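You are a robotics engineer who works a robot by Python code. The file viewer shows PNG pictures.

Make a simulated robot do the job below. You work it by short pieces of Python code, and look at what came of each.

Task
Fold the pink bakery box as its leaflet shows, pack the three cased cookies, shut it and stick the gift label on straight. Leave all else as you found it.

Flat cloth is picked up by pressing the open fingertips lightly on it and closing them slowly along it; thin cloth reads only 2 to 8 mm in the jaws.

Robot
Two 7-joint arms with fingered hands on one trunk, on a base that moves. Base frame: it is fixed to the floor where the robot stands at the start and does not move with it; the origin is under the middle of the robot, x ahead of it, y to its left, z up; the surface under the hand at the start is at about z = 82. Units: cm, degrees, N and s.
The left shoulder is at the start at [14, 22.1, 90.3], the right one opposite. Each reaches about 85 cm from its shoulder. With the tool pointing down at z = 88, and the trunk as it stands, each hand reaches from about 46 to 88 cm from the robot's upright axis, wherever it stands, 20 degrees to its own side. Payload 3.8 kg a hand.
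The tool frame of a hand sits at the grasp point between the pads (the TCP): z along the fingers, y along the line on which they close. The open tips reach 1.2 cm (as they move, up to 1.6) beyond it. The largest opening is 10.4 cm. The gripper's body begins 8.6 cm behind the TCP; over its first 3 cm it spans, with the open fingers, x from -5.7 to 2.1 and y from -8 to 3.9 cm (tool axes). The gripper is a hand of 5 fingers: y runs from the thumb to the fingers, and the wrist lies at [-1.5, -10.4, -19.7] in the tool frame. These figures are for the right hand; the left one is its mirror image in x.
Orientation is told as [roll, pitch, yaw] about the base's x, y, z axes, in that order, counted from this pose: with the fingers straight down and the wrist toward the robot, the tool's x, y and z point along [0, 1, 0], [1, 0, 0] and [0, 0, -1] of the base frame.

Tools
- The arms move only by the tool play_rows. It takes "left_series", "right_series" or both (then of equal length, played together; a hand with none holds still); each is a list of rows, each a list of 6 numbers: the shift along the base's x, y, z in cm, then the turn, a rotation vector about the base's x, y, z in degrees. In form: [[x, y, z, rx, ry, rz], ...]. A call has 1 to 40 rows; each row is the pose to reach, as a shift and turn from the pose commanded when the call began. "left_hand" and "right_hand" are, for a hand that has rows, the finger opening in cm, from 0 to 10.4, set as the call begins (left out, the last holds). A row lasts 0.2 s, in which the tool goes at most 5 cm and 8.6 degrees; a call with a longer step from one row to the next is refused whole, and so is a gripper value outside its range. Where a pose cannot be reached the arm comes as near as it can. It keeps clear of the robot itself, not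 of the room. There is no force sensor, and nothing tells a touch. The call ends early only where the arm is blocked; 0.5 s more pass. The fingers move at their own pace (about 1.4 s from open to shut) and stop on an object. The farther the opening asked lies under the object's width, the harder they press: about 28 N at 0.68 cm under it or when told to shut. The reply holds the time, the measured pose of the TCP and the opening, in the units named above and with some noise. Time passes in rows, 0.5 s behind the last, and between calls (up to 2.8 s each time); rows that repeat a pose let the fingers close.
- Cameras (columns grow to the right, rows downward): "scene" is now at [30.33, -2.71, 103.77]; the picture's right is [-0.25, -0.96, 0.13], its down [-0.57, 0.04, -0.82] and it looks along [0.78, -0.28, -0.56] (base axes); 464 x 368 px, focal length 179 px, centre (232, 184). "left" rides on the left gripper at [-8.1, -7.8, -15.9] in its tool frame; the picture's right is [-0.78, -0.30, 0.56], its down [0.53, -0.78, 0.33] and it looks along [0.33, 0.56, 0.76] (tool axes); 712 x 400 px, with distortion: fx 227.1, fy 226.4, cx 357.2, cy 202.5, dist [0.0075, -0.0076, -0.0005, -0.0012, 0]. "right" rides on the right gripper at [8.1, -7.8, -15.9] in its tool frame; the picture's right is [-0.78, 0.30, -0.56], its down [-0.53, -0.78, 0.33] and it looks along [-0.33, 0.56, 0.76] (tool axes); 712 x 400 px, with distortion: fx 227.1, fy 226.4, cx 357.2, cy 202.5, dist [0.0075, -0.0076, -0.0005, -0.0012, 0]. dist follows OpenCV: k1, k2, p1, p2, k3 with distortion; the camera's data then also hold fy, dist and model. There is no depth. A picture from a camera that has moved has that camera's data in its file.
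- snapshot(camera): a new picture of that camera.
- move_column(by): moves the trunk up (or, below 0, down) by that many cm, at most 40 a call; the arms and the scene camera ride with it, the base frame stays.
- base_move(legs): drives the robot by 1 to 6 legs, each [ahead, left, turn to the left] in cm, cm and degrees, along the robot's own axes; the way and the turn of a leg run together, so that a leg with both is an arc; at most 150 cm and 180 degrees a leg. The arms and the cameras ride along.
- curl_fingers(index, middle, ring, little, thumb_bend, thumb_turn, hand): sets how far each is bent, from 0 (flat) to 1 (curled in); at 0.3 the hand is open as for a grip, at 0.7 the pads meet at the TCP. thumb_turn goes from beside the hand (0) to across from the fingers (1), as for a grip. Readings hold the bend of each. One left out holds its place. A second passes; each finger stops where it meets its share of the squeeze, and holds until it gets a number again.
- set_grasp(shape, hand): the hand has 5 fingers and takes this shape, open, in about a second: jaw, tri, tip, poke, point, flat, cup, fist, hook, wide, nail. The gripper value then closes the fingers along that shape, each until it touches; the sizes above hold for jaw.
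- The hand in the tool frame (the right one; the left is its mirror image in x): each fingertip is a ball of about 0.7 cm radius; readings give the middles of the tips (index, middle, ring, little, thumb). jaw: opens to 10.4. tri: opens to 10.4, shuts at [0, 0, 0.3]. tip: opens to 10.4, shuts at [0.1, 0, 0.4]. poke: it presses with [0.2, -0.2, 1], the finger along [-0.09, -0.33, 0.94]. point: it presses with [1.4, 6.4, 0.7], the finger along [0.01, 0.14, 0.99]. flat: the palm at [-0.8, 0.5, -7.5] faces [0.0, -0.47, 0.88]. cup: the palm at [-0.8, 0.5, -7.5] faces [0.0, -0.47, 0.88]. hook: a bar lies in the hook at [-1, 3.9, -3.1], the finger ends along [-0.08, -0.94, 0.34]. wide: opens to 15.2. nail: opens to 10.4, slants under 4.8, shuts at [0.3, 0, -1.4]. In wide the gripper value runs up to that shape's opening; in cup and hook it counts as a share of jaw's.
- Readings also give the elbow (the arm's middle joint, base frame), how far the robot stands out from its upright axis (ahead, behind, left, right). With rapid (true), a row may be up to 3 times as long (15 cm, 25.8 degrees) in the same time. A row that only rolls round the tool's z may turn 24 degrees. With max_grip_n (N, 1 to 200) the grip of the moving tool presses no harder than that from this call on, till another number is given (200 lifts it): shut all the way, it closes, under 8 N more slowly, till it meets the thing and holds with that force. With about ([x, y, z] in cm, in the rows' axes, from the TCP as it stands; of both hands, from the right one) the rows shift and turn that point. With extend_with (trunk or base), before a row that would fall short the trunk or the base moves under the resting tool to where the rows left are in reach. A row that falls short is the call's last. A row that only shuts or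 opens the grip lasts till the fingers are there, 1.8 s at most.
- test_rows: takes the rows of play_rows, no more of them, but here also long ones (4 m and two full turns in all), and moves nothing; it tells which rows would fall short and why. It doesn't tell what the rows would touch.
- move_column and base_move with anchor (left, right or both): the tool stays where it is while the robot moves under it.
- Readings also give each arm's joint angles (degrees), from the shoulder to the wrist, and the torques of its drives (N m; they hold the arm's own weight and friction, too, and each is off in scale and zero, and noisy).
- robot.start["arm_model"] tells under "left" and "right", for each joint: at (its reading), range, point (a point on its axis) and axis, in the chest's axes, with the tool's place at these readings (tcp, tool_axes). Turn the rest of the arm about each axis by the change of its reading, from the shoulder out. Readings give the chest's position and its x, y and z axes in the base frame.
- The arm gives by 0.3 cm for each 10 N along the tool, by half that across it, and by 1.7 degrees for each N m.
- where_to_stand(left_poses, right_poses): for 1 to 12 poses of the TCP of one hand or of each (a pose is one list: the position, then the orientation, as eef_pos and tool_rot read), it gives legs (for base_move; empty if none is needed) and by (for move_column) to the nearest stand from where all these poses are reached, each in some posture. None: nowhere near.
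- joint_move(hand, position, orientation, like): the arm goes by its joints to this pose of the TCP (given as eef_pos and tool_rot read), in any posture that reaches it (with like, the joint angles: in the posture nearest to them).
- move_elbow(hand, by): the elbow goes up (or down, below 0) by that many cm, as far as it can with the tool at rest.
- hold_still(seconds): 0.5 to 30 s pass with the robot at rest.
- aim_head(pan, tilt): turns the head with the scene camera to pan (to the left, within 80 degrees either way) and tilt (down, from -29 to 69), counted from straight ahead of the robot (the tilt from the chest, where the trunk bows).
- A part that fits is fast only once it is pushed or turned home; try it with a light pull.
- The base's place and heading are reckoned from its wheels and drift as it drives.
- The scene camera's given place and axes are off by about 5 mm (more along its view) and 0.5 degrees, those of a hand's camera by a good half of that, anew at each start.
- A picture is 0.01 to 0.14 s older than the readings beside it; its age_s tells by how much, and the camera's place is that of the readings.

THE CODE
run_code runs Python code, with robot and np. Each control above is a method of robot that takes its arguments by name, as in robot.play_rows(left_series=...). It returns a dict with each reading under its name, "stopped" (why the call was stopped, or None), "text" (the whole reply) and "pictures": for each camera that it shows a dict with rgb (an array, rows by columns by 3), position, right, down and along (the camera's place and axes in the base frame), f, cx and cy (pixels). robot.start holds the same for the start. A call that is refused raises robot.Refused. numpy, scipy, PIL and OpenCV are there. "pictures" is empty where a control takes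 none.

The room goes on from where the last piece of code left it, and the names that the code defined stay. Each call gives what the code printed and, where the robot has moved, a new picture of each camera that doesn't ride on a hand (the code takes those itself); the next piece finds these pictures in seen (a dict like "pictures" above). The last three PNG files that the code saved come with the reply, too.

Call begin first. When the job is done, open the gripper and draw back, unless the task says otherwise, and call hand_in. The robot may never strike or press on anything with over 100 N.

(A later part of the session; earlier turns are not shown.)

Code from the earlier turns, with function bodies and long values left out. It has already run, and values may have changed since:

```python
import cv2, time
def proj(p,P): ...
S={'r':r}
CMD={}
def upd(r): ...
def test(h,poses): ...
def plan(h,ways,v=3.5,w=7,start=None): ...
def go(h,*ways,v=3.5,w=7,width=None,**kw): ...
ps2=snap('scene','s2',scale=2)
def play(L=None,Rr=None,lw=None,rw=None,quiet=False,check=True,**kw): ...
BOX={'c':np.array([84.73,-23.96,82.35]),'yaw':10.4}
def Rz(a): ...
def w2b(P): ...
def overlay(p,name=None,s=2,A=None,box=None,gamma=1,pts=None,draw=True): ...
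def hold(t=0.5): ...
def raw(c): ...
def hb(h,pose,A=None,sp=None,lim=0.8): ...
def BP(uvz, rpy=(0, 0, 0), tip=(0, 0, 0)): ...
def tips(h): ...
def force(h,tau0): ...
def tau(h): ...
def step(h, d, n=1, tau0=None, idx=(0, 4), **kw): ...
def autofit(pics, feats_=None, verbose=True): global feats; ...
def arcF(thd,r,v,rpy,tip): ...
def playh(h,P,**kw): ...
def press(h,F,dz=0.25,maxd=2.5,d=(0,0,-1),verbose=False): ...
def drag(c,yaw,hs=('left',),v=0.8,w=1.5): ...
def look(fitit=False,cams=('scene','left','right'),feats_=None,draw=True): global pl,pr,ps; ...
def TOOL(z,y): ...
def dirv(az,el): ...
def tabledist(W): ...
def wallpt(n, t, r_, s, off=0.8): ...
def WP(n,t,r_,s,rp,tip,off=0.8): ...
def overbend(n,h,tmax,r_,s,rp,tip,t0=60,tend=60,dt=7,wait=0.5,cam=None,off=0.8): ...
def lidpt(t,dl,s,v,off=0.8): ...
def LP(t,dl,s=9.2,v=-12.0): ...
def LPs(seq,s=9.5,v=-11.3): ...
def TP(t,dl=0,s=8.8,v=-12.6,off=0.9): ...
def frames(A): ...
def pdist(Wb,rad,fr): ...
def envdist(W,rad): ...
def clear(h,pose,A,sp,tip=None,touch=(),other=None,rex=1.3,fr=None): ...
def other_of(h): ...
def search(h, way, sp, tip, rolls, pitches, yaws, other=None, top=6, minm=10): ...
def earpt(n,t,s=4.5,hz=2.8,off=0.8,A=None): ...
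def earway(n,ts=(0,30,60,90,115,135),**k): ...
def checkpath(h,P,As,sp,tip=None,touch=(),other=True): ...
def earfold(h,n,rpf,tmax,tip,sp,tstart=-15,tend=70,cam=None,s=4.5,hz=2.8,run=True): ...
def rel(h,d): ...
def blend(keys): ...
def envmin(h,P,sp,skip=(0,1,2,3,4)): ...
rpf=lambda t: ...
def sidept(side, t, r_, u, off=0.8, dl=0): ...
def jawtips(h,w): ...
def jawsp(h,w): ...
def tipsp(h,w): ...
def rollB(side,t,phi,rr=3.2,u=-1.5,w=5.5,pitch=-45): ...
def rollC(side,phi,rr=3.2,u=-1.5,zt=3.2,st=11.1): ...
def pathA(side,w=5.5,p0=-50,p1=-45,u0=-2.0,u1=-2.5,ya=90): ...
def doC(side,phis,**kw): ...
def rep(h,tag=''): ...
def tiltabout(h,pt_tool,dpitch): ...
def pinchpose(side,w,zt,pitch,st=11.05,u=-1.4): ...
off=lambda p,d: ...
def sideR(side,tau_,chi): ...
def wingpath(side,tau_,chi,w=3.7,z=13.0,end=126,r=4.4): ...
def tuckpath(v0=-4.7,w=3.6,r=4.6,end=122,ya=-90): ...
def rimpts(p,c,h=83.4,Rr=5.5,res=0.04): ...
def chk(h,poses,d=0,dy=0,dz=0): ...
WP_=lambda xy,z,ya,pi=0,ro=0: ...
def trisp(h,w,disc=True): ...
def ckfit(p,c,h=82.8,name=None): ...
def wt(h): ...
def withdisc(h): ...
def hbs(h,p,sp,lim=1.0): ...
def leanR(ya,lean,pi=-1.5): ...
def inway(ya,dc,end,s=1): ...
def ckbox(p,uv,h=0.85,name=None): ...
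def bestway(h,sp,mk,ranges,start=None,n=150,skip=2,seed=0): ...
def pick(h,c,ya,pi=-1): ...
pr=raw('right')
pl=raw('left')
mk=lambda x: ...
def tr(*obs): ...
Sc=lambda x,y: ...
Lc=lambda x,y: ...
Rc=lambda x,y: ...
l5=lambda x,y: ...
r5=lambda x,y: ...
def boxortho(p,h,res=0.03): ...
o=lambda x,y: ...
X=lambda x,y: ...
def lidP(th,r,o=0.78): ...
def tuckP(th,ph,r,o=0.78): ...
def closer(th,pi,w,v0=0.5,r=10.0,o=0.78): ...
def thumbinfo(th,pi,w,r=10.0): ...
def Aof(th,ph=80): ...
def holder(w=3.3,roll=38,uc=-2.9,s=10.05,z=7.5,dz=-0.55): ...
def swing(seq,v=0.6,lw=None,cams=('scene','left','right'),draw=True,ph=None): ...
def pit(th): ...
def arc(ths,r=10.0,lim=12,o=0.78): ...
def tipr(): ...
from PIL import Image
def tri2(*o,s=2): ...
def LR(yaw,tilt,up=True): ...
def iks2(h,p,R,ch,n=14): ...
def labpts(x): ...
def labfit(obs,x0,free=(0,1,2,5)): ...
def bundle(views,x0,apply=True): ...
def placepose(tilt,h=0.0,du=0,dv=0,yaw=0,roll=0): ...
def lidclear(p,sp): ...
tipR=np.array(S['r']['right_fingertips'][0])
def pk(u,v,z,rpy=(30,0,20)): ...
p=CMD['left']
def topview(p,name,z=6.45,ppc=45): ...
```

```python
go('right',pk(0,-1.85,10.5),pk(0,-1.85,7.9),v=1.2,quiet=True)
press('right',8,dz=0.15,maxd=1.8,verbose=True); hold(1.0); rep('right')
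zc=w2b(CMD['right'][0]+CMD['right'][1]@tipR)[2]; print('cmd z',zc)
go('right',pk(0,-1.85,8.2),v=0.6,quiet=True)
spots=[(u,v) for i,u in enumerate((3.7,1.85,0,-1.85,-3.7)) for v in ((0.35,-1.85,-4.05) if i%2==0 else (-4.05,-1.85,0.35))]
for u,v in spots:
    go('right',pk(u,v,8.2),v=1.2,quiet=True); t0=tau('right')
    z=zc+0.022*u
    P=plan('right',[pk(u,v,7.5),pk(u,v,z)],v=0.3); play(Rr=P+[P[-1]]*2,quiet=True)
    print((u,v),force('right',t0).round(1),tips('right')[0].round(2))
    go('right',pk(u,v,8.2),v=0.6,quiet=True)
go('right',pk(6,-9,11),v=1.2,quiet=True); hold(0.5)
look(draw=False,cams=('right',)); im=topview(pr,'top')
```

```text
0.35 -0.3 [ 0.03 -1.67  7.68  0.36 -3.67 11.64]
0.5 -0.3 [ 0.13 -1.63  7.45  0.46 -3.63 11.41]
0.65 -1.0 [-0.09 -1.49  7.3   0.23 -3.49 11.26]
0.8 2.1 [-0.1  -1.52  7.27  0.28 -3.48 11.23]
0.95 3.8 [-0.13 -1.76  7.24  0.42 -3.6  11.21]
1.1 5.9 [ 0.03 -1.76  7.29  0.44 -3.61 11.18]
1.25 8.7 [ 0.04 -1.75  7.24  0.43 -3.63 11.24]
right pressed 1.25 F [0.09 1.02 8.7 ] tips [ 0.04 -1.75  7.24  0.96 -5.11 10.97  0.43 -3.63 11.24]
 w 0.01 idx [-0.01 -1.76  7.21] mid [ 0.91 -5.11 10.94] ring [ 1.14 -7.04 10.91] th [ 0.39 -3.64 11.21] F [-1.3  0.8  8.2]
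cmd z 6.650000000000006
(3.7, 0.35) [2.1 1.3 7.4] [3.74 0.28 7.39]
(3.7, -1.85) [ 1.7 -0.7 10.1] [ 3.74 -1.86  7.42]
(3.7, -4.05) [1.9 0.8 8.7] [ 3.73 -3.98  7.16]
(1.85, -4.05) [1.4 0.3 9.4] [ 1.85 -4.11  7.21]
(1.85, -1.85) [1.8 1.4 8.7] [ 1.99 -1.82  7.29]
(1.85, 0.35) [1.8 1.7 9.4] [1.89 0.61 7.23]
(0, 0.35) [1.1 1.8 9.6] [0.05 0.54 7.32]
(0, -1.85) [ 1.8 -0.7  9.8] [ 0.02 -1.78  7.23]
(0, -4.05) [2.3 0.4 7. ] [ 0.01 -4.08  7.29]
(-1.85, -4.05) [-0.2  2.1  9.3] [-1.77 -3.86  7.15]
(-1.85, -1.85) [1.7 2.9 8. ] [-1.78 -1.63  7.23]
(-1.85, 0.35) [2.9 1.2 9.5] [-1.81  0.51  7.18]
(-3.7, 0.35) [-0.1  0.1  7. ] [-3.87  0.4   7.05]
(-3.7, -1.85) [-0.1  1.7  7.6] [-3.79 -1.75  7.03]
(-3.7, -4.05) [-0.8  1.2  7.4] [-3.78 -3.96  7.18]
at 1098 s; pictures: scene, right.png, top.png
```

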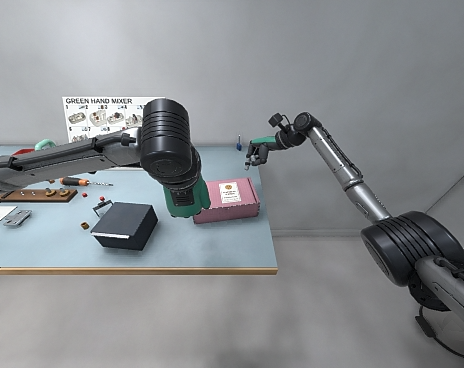

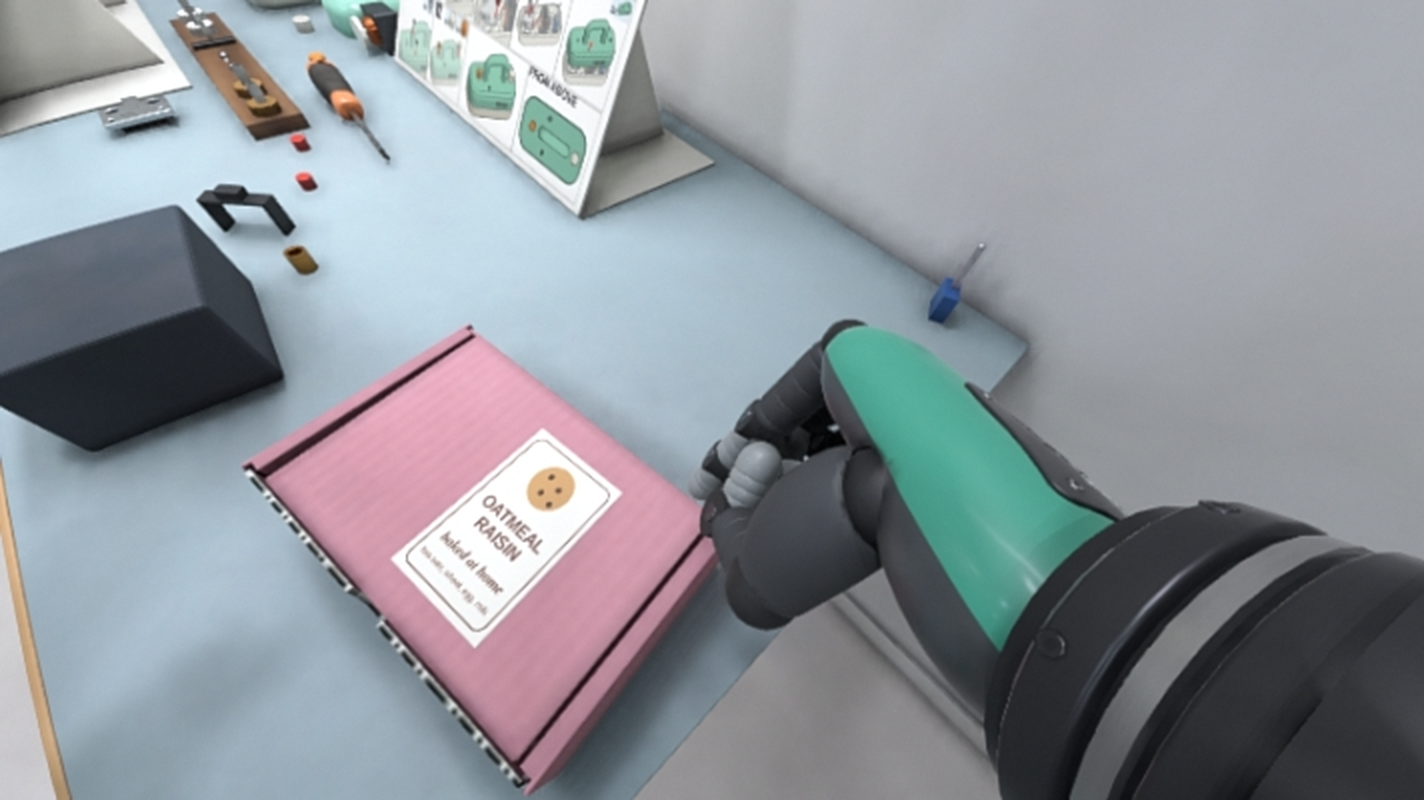

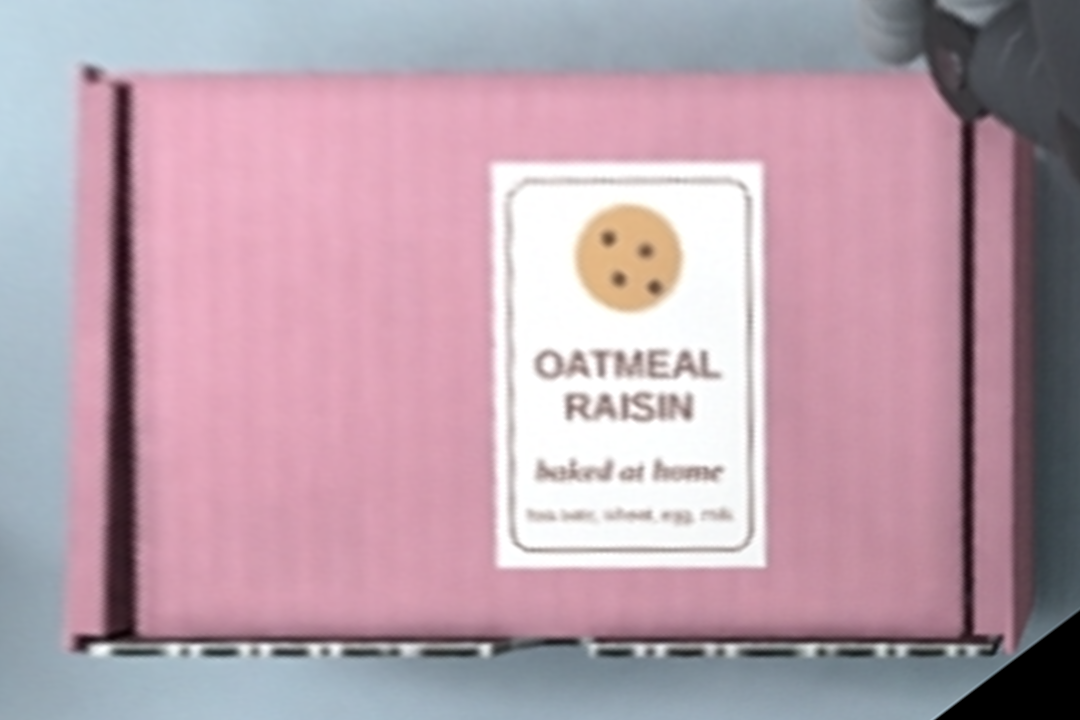

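```python
def measure(im):
    a=im.astype(float); g=a[...,1]
    def edge(prof,lo,hi,sign):
        d=np.gradient(prof)[lo:hi]*sign; i=np.argmax(d); w=d[max(0,i-5):i+6].clip(0); return lo+max(0,i-5)+(w*np.arange(len(w))).sum()/w.sum()
    out={}
    for y in (200,520):
        pr_=g[y-8:y+8].mean(0); out['L%d'%y]=edge(pr_,470,515,1); out['R%d'%y]=edge(pr_,755,800,-1); out['lidL%d'%y]=edge(pr_,110,175,1); out['lidR%d'%y]=edge(pr_,930,990,-1)
    c=lambda y,k:(out[k+'L%d'%y]+out[k+'R%d'%y])/2
    offs=[(c(y,'')-c(y,'lid'))/45 for y in (200,520)]
    return np.round(offs,3), round(np.degrees(np.arctan((offs[1]-offs[0])/(320/45))),2), round(c(200,'lid')/45,2)
print('before',measure(im))
go('right',pk(0,-1.2,10.5),pk(0,-1.2,7.7),v=1.2,quiet=True); t0=tau('right')
go('right',pk(0,-1.2,7.05),v=0.15,quiet=True); print(force('right',t0).round(1))
go('right',pk(0,-1.75,7.05),v=0.08,quiet=True); print(force('right',t0).round(1))
go('right',pk(0,-1.75,8.3),v=0.4,quiet=True)
go('right',pk(6,-9,11),v=1.2,quiet=True); hold(0.5)
look(draw=False,cams=('right',)); im2=topview(pr,'top'); print('after',measure(im2))
```

```text
before (array([1.8 , 1.81]), np.float64(0.1), np.float64(12.13))
[1.5 0.3 3.3]
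[-0.4  2.   3.4]
after (array([1.78, 1.79]), np.float64(0.09), np.float64(12.35))
at 1108 s; pictures: scene, right.png, top.png
```

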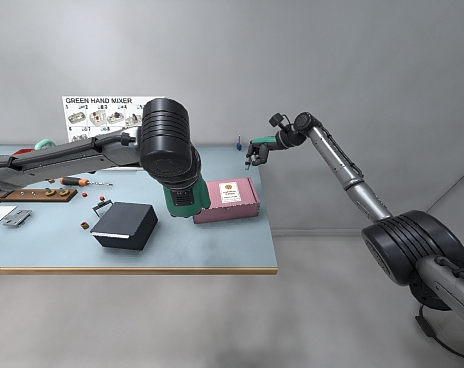

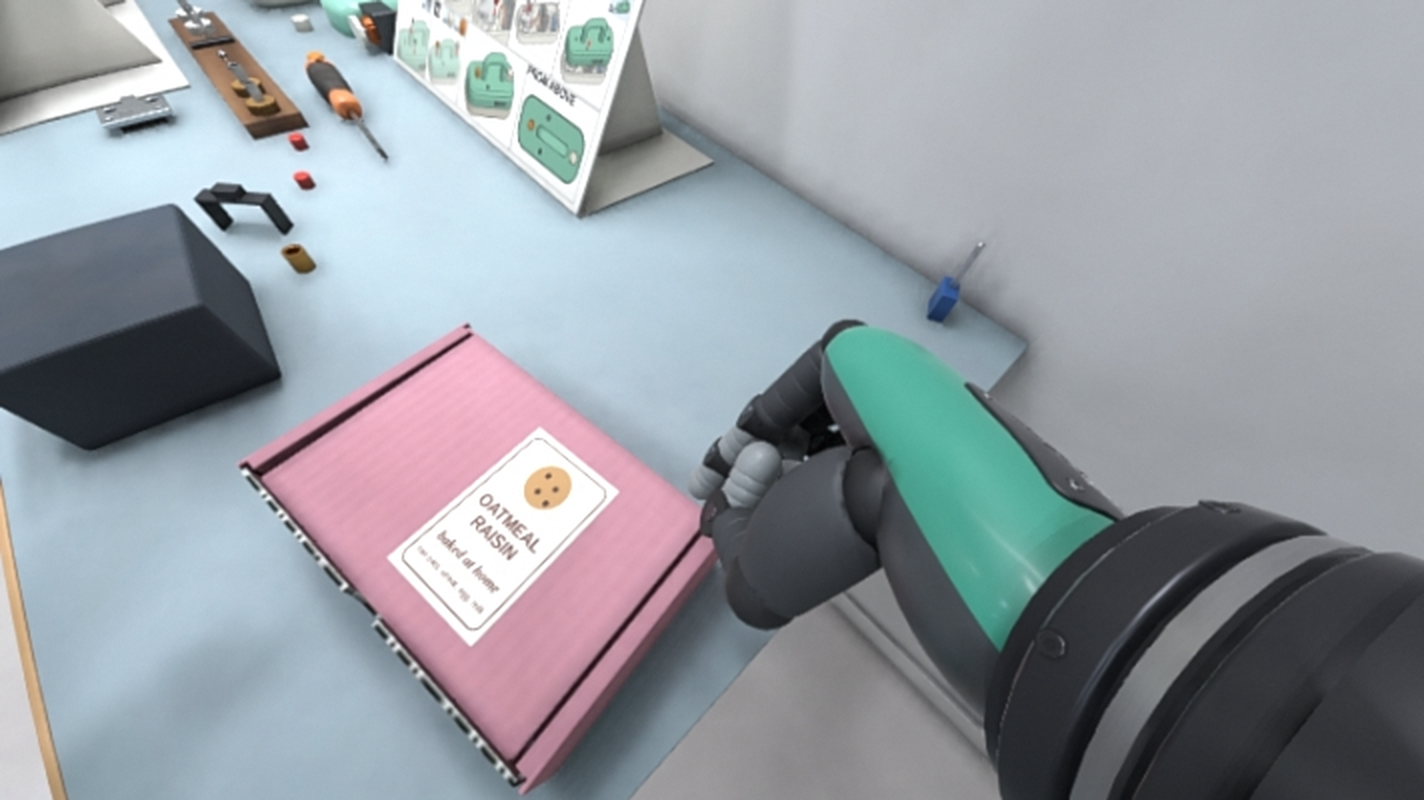

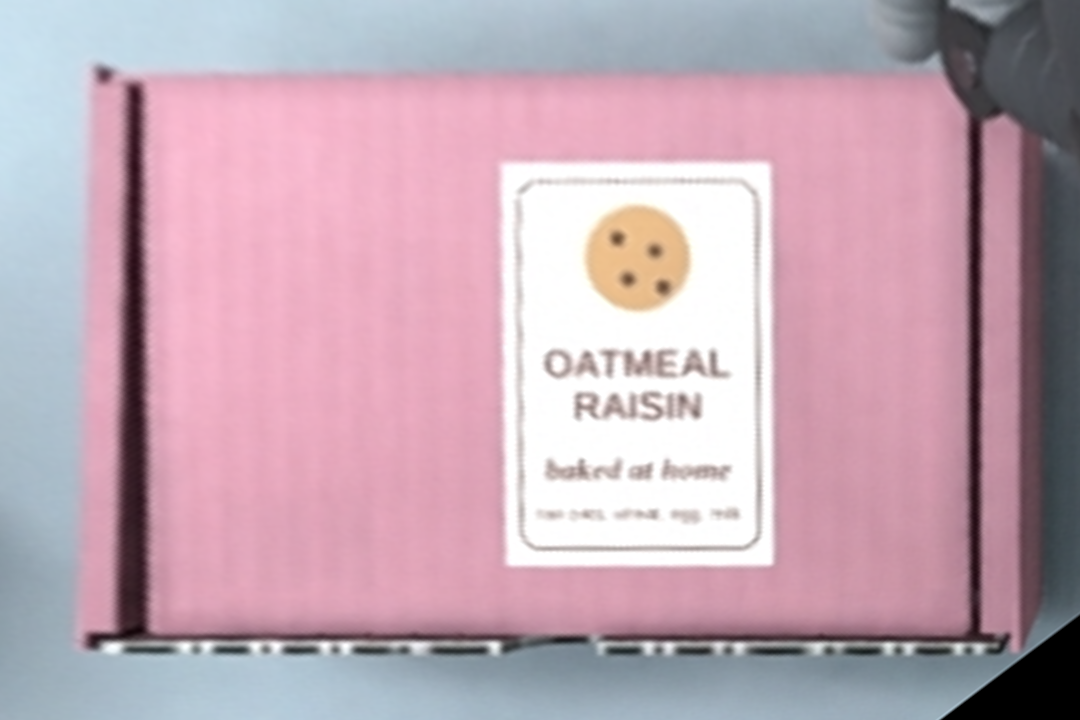

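```python
P=plan('right',[BP((0,-20,14),(30,0,20)),BP((-6,-27,11),(25,-20,45))],v=2,w=5); print(test('right',P).split('\n')[0]); play(Rr=P)
P=plan('left',[(CMD['left'][0]+np.array([0,6,6]),CMD['left'][1])],v=2); print(test('left',P).split('\n')[0]); play(L=P)
upd(robot.set_grasp(shape='jaw',hand='right')); upd(robot.set_grasp(shape='jaw',hand='left'))
print(S['r']['left_eef_pos'],S['r']['right_eef_pos'],S['r']['left_width'],S['r']['right_width'])
hold(3)
look(draw=False,cams=('scene','left','right'))
```

```text
every row is in reach
right pos [ 75.28 -58.47  93.05] rpy [ 24.8 -20.3  59.6] err [-0.13  0.02 -0.15] [ 0.16 -0.31 -0.46] w 0.01 elbow [43.47, -75.57, 98.26]
every row is in reach
left pos [ 60.98 -17.79 107.91] rpy [  -2.6   64.3 -166.9] err [ 0.22  0.3  -0.26] [0.08 0.22 0.01] w 2.59 elbow [36.54, 5.52, 115.41]
[60.99, -17.82, 107.86] [75.31, -58.42, 93.04] 9.61 9.84
at 1118 s; pictures: scene, scene.png, left.png, right.png
```

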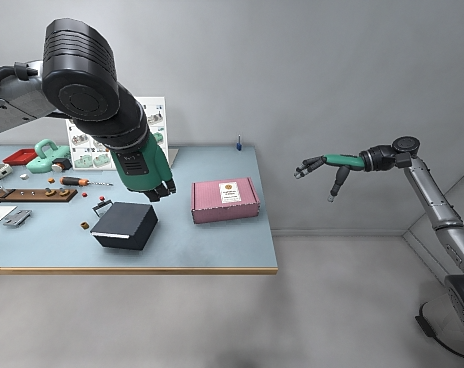

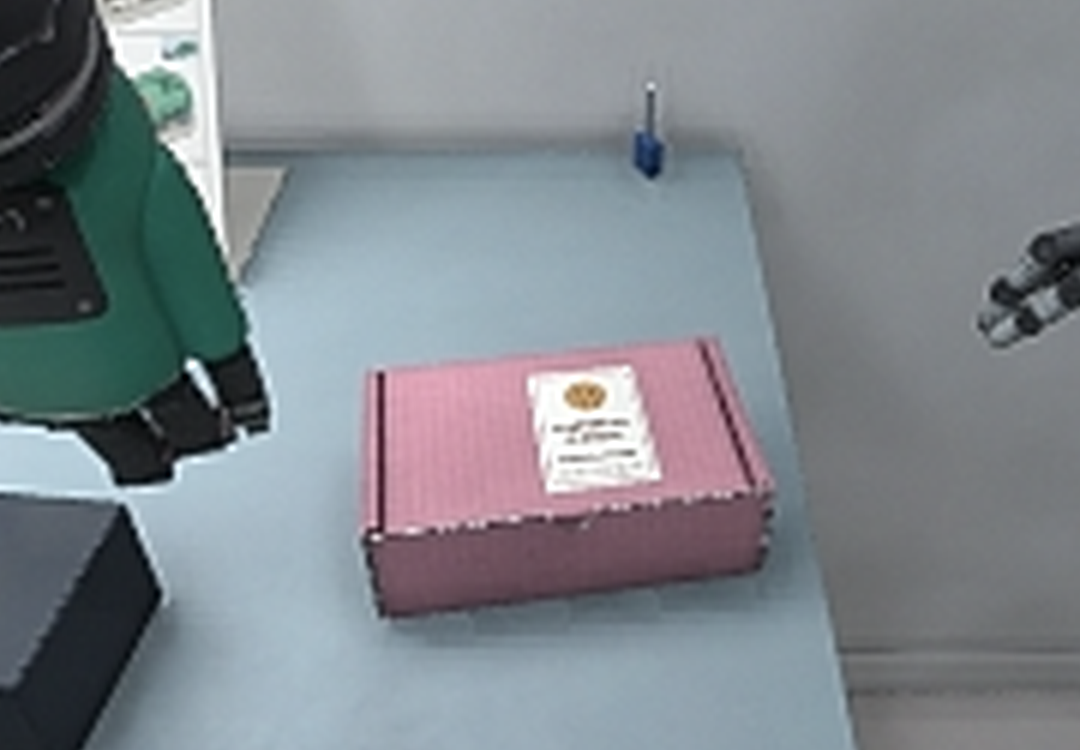

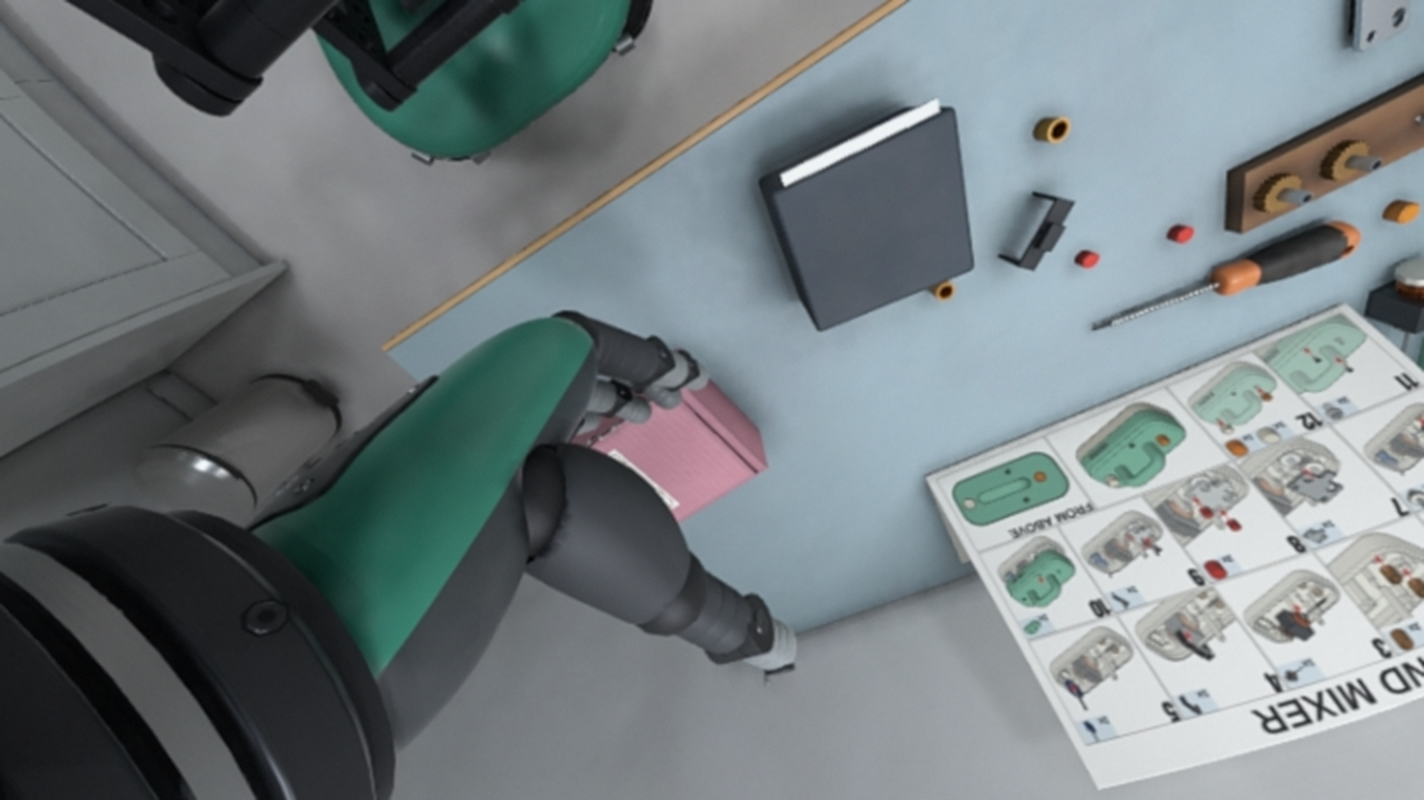

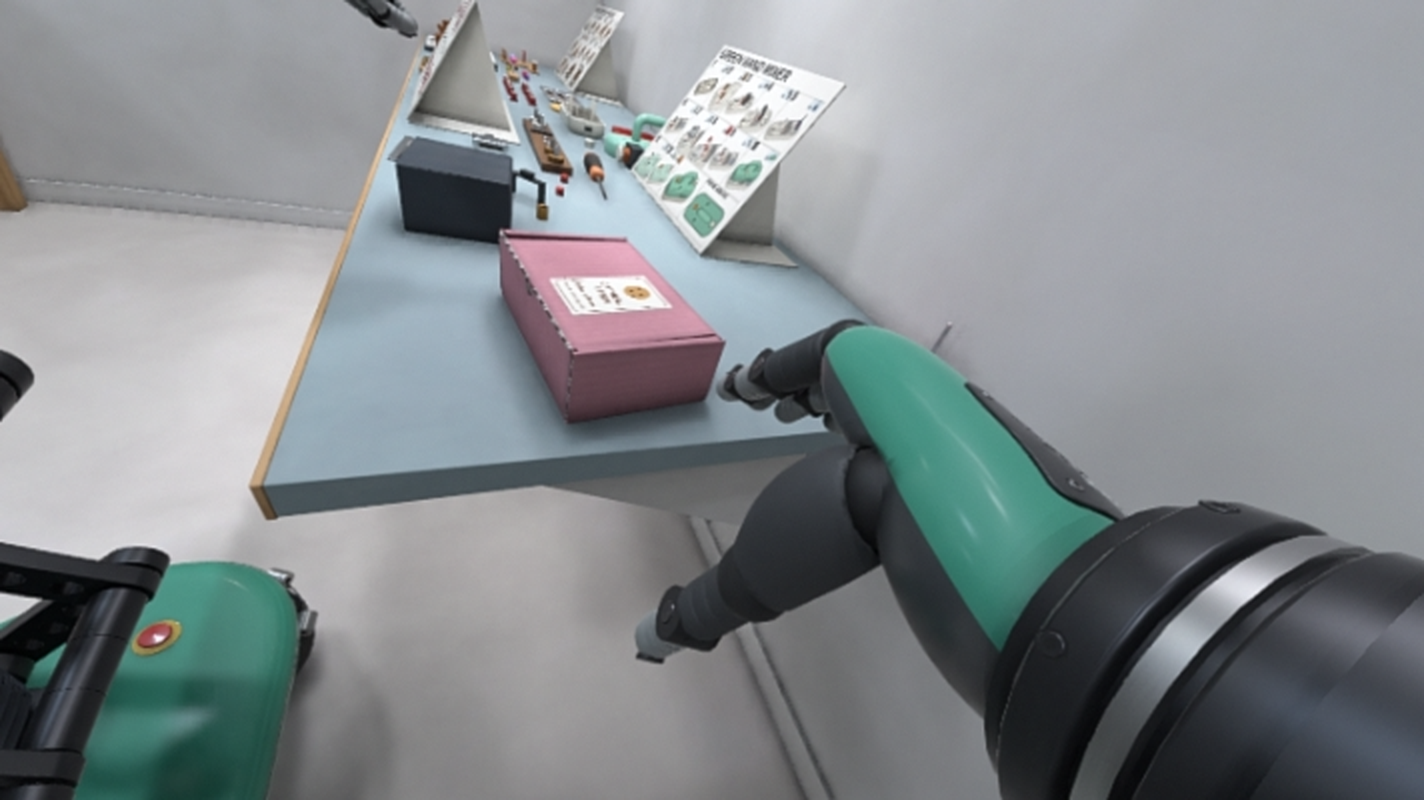

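```python
P=plan('right',[(CMD['right'][0]+np.array([-5,-6,8]),CMD['right'][1])],v=2); print(test('right',P).split('\n')[0]); play(Rr=P)
hold(10)
a=raw('left'); b=raw('scene')
def o2(p,ppc=11):
    xs=np.arange(110,45,-1/ppc); ys=np.arange(42,-50,-1/ppc); Y,X=np.meshgrid(ys,xs)
    q=np.array(proj(p,np.c_[X.ravel(),Y.ravel(),np.full(X.size,82.3)]))[:,:2].reshape(X.shape+(2,)).astype(np.float32)
    return cv2.remap(p['rgb'],q[...,0]-0.5,q[...,1]-0.5,cv2.INTER_CUBIC)
Image.fromarray(o2(ps2)).save('o1.png'); Image.fromarray(o2(a)).save('o2.png')
overlay(b,'scene',s=8,box=(170,150,290,240),draw=False)
```

```text
every row is in reach
right pos [ 70.38 -64.56 101.2 ] rpy [ 24.9 -20.1  59.9] err [-0.03 -0.07  0.  ] [ 0.04 -0.13 -0.13] w 9.84 elbow [40.91, -80.17, 100.01]
at 1133 s; pictures: scene, o1.png, o2.png, scene.png
```

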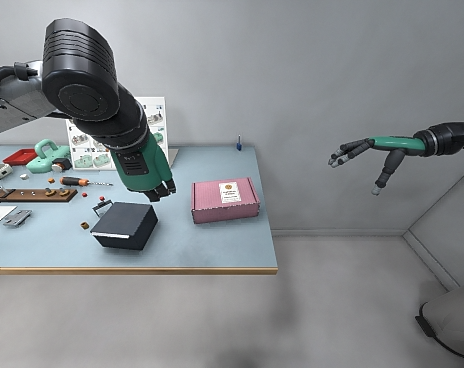

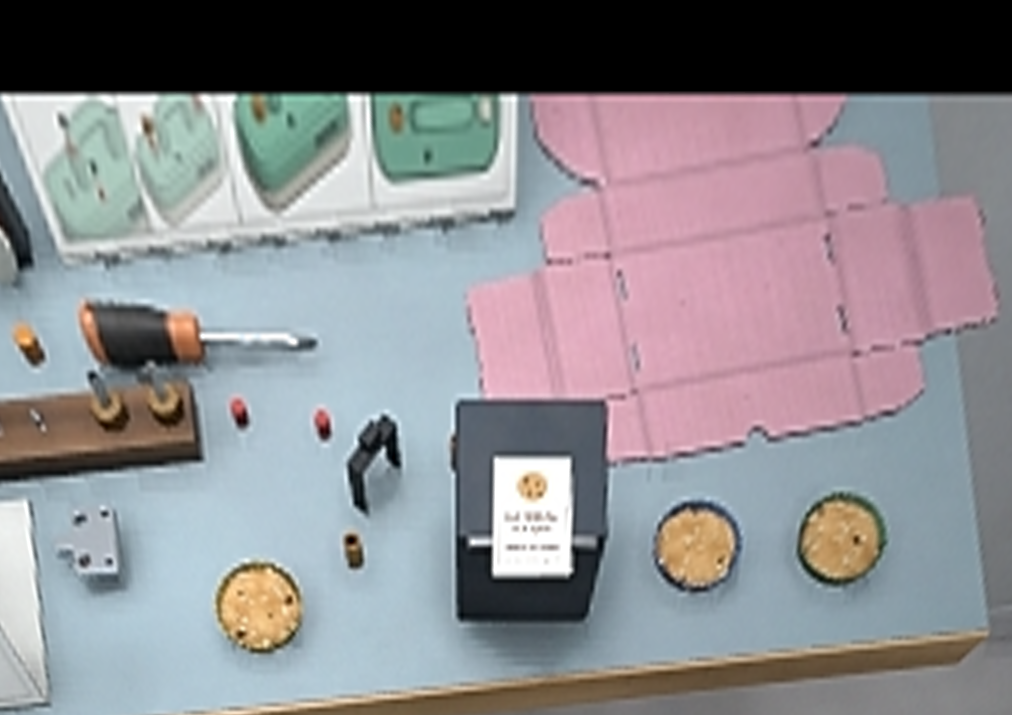

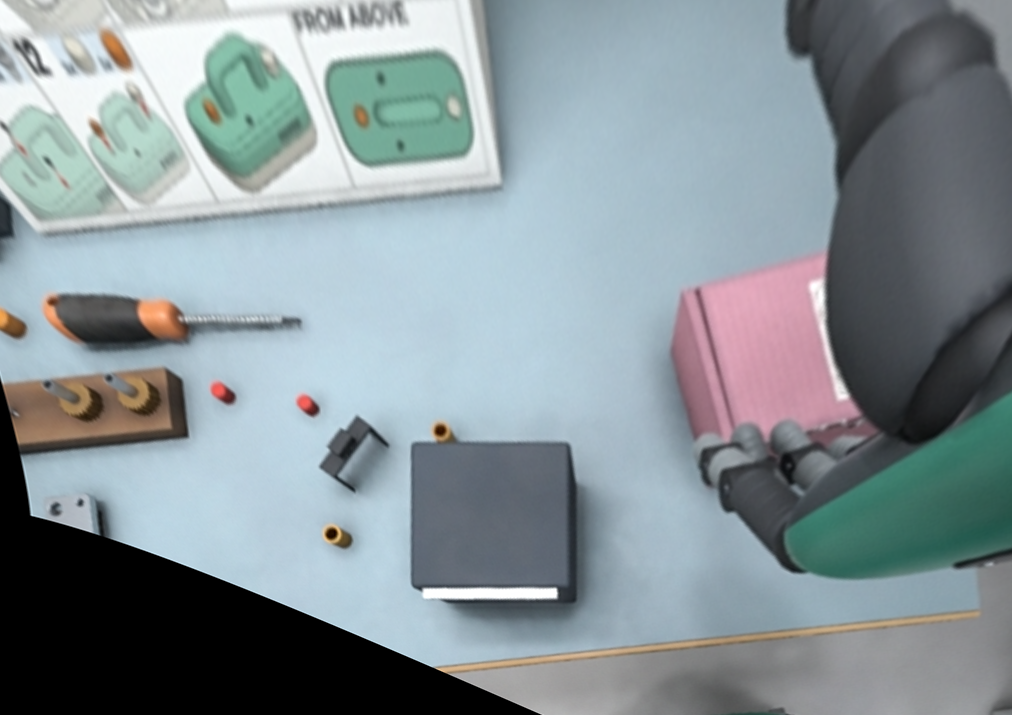

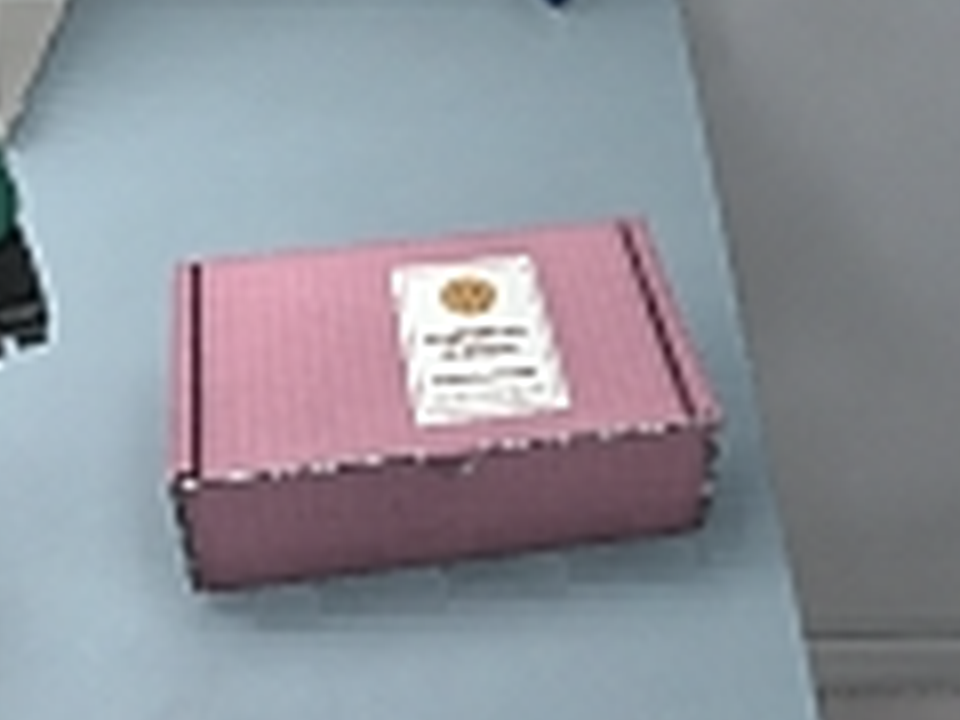

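Request:
hand_in()

```text
Handed in.
```

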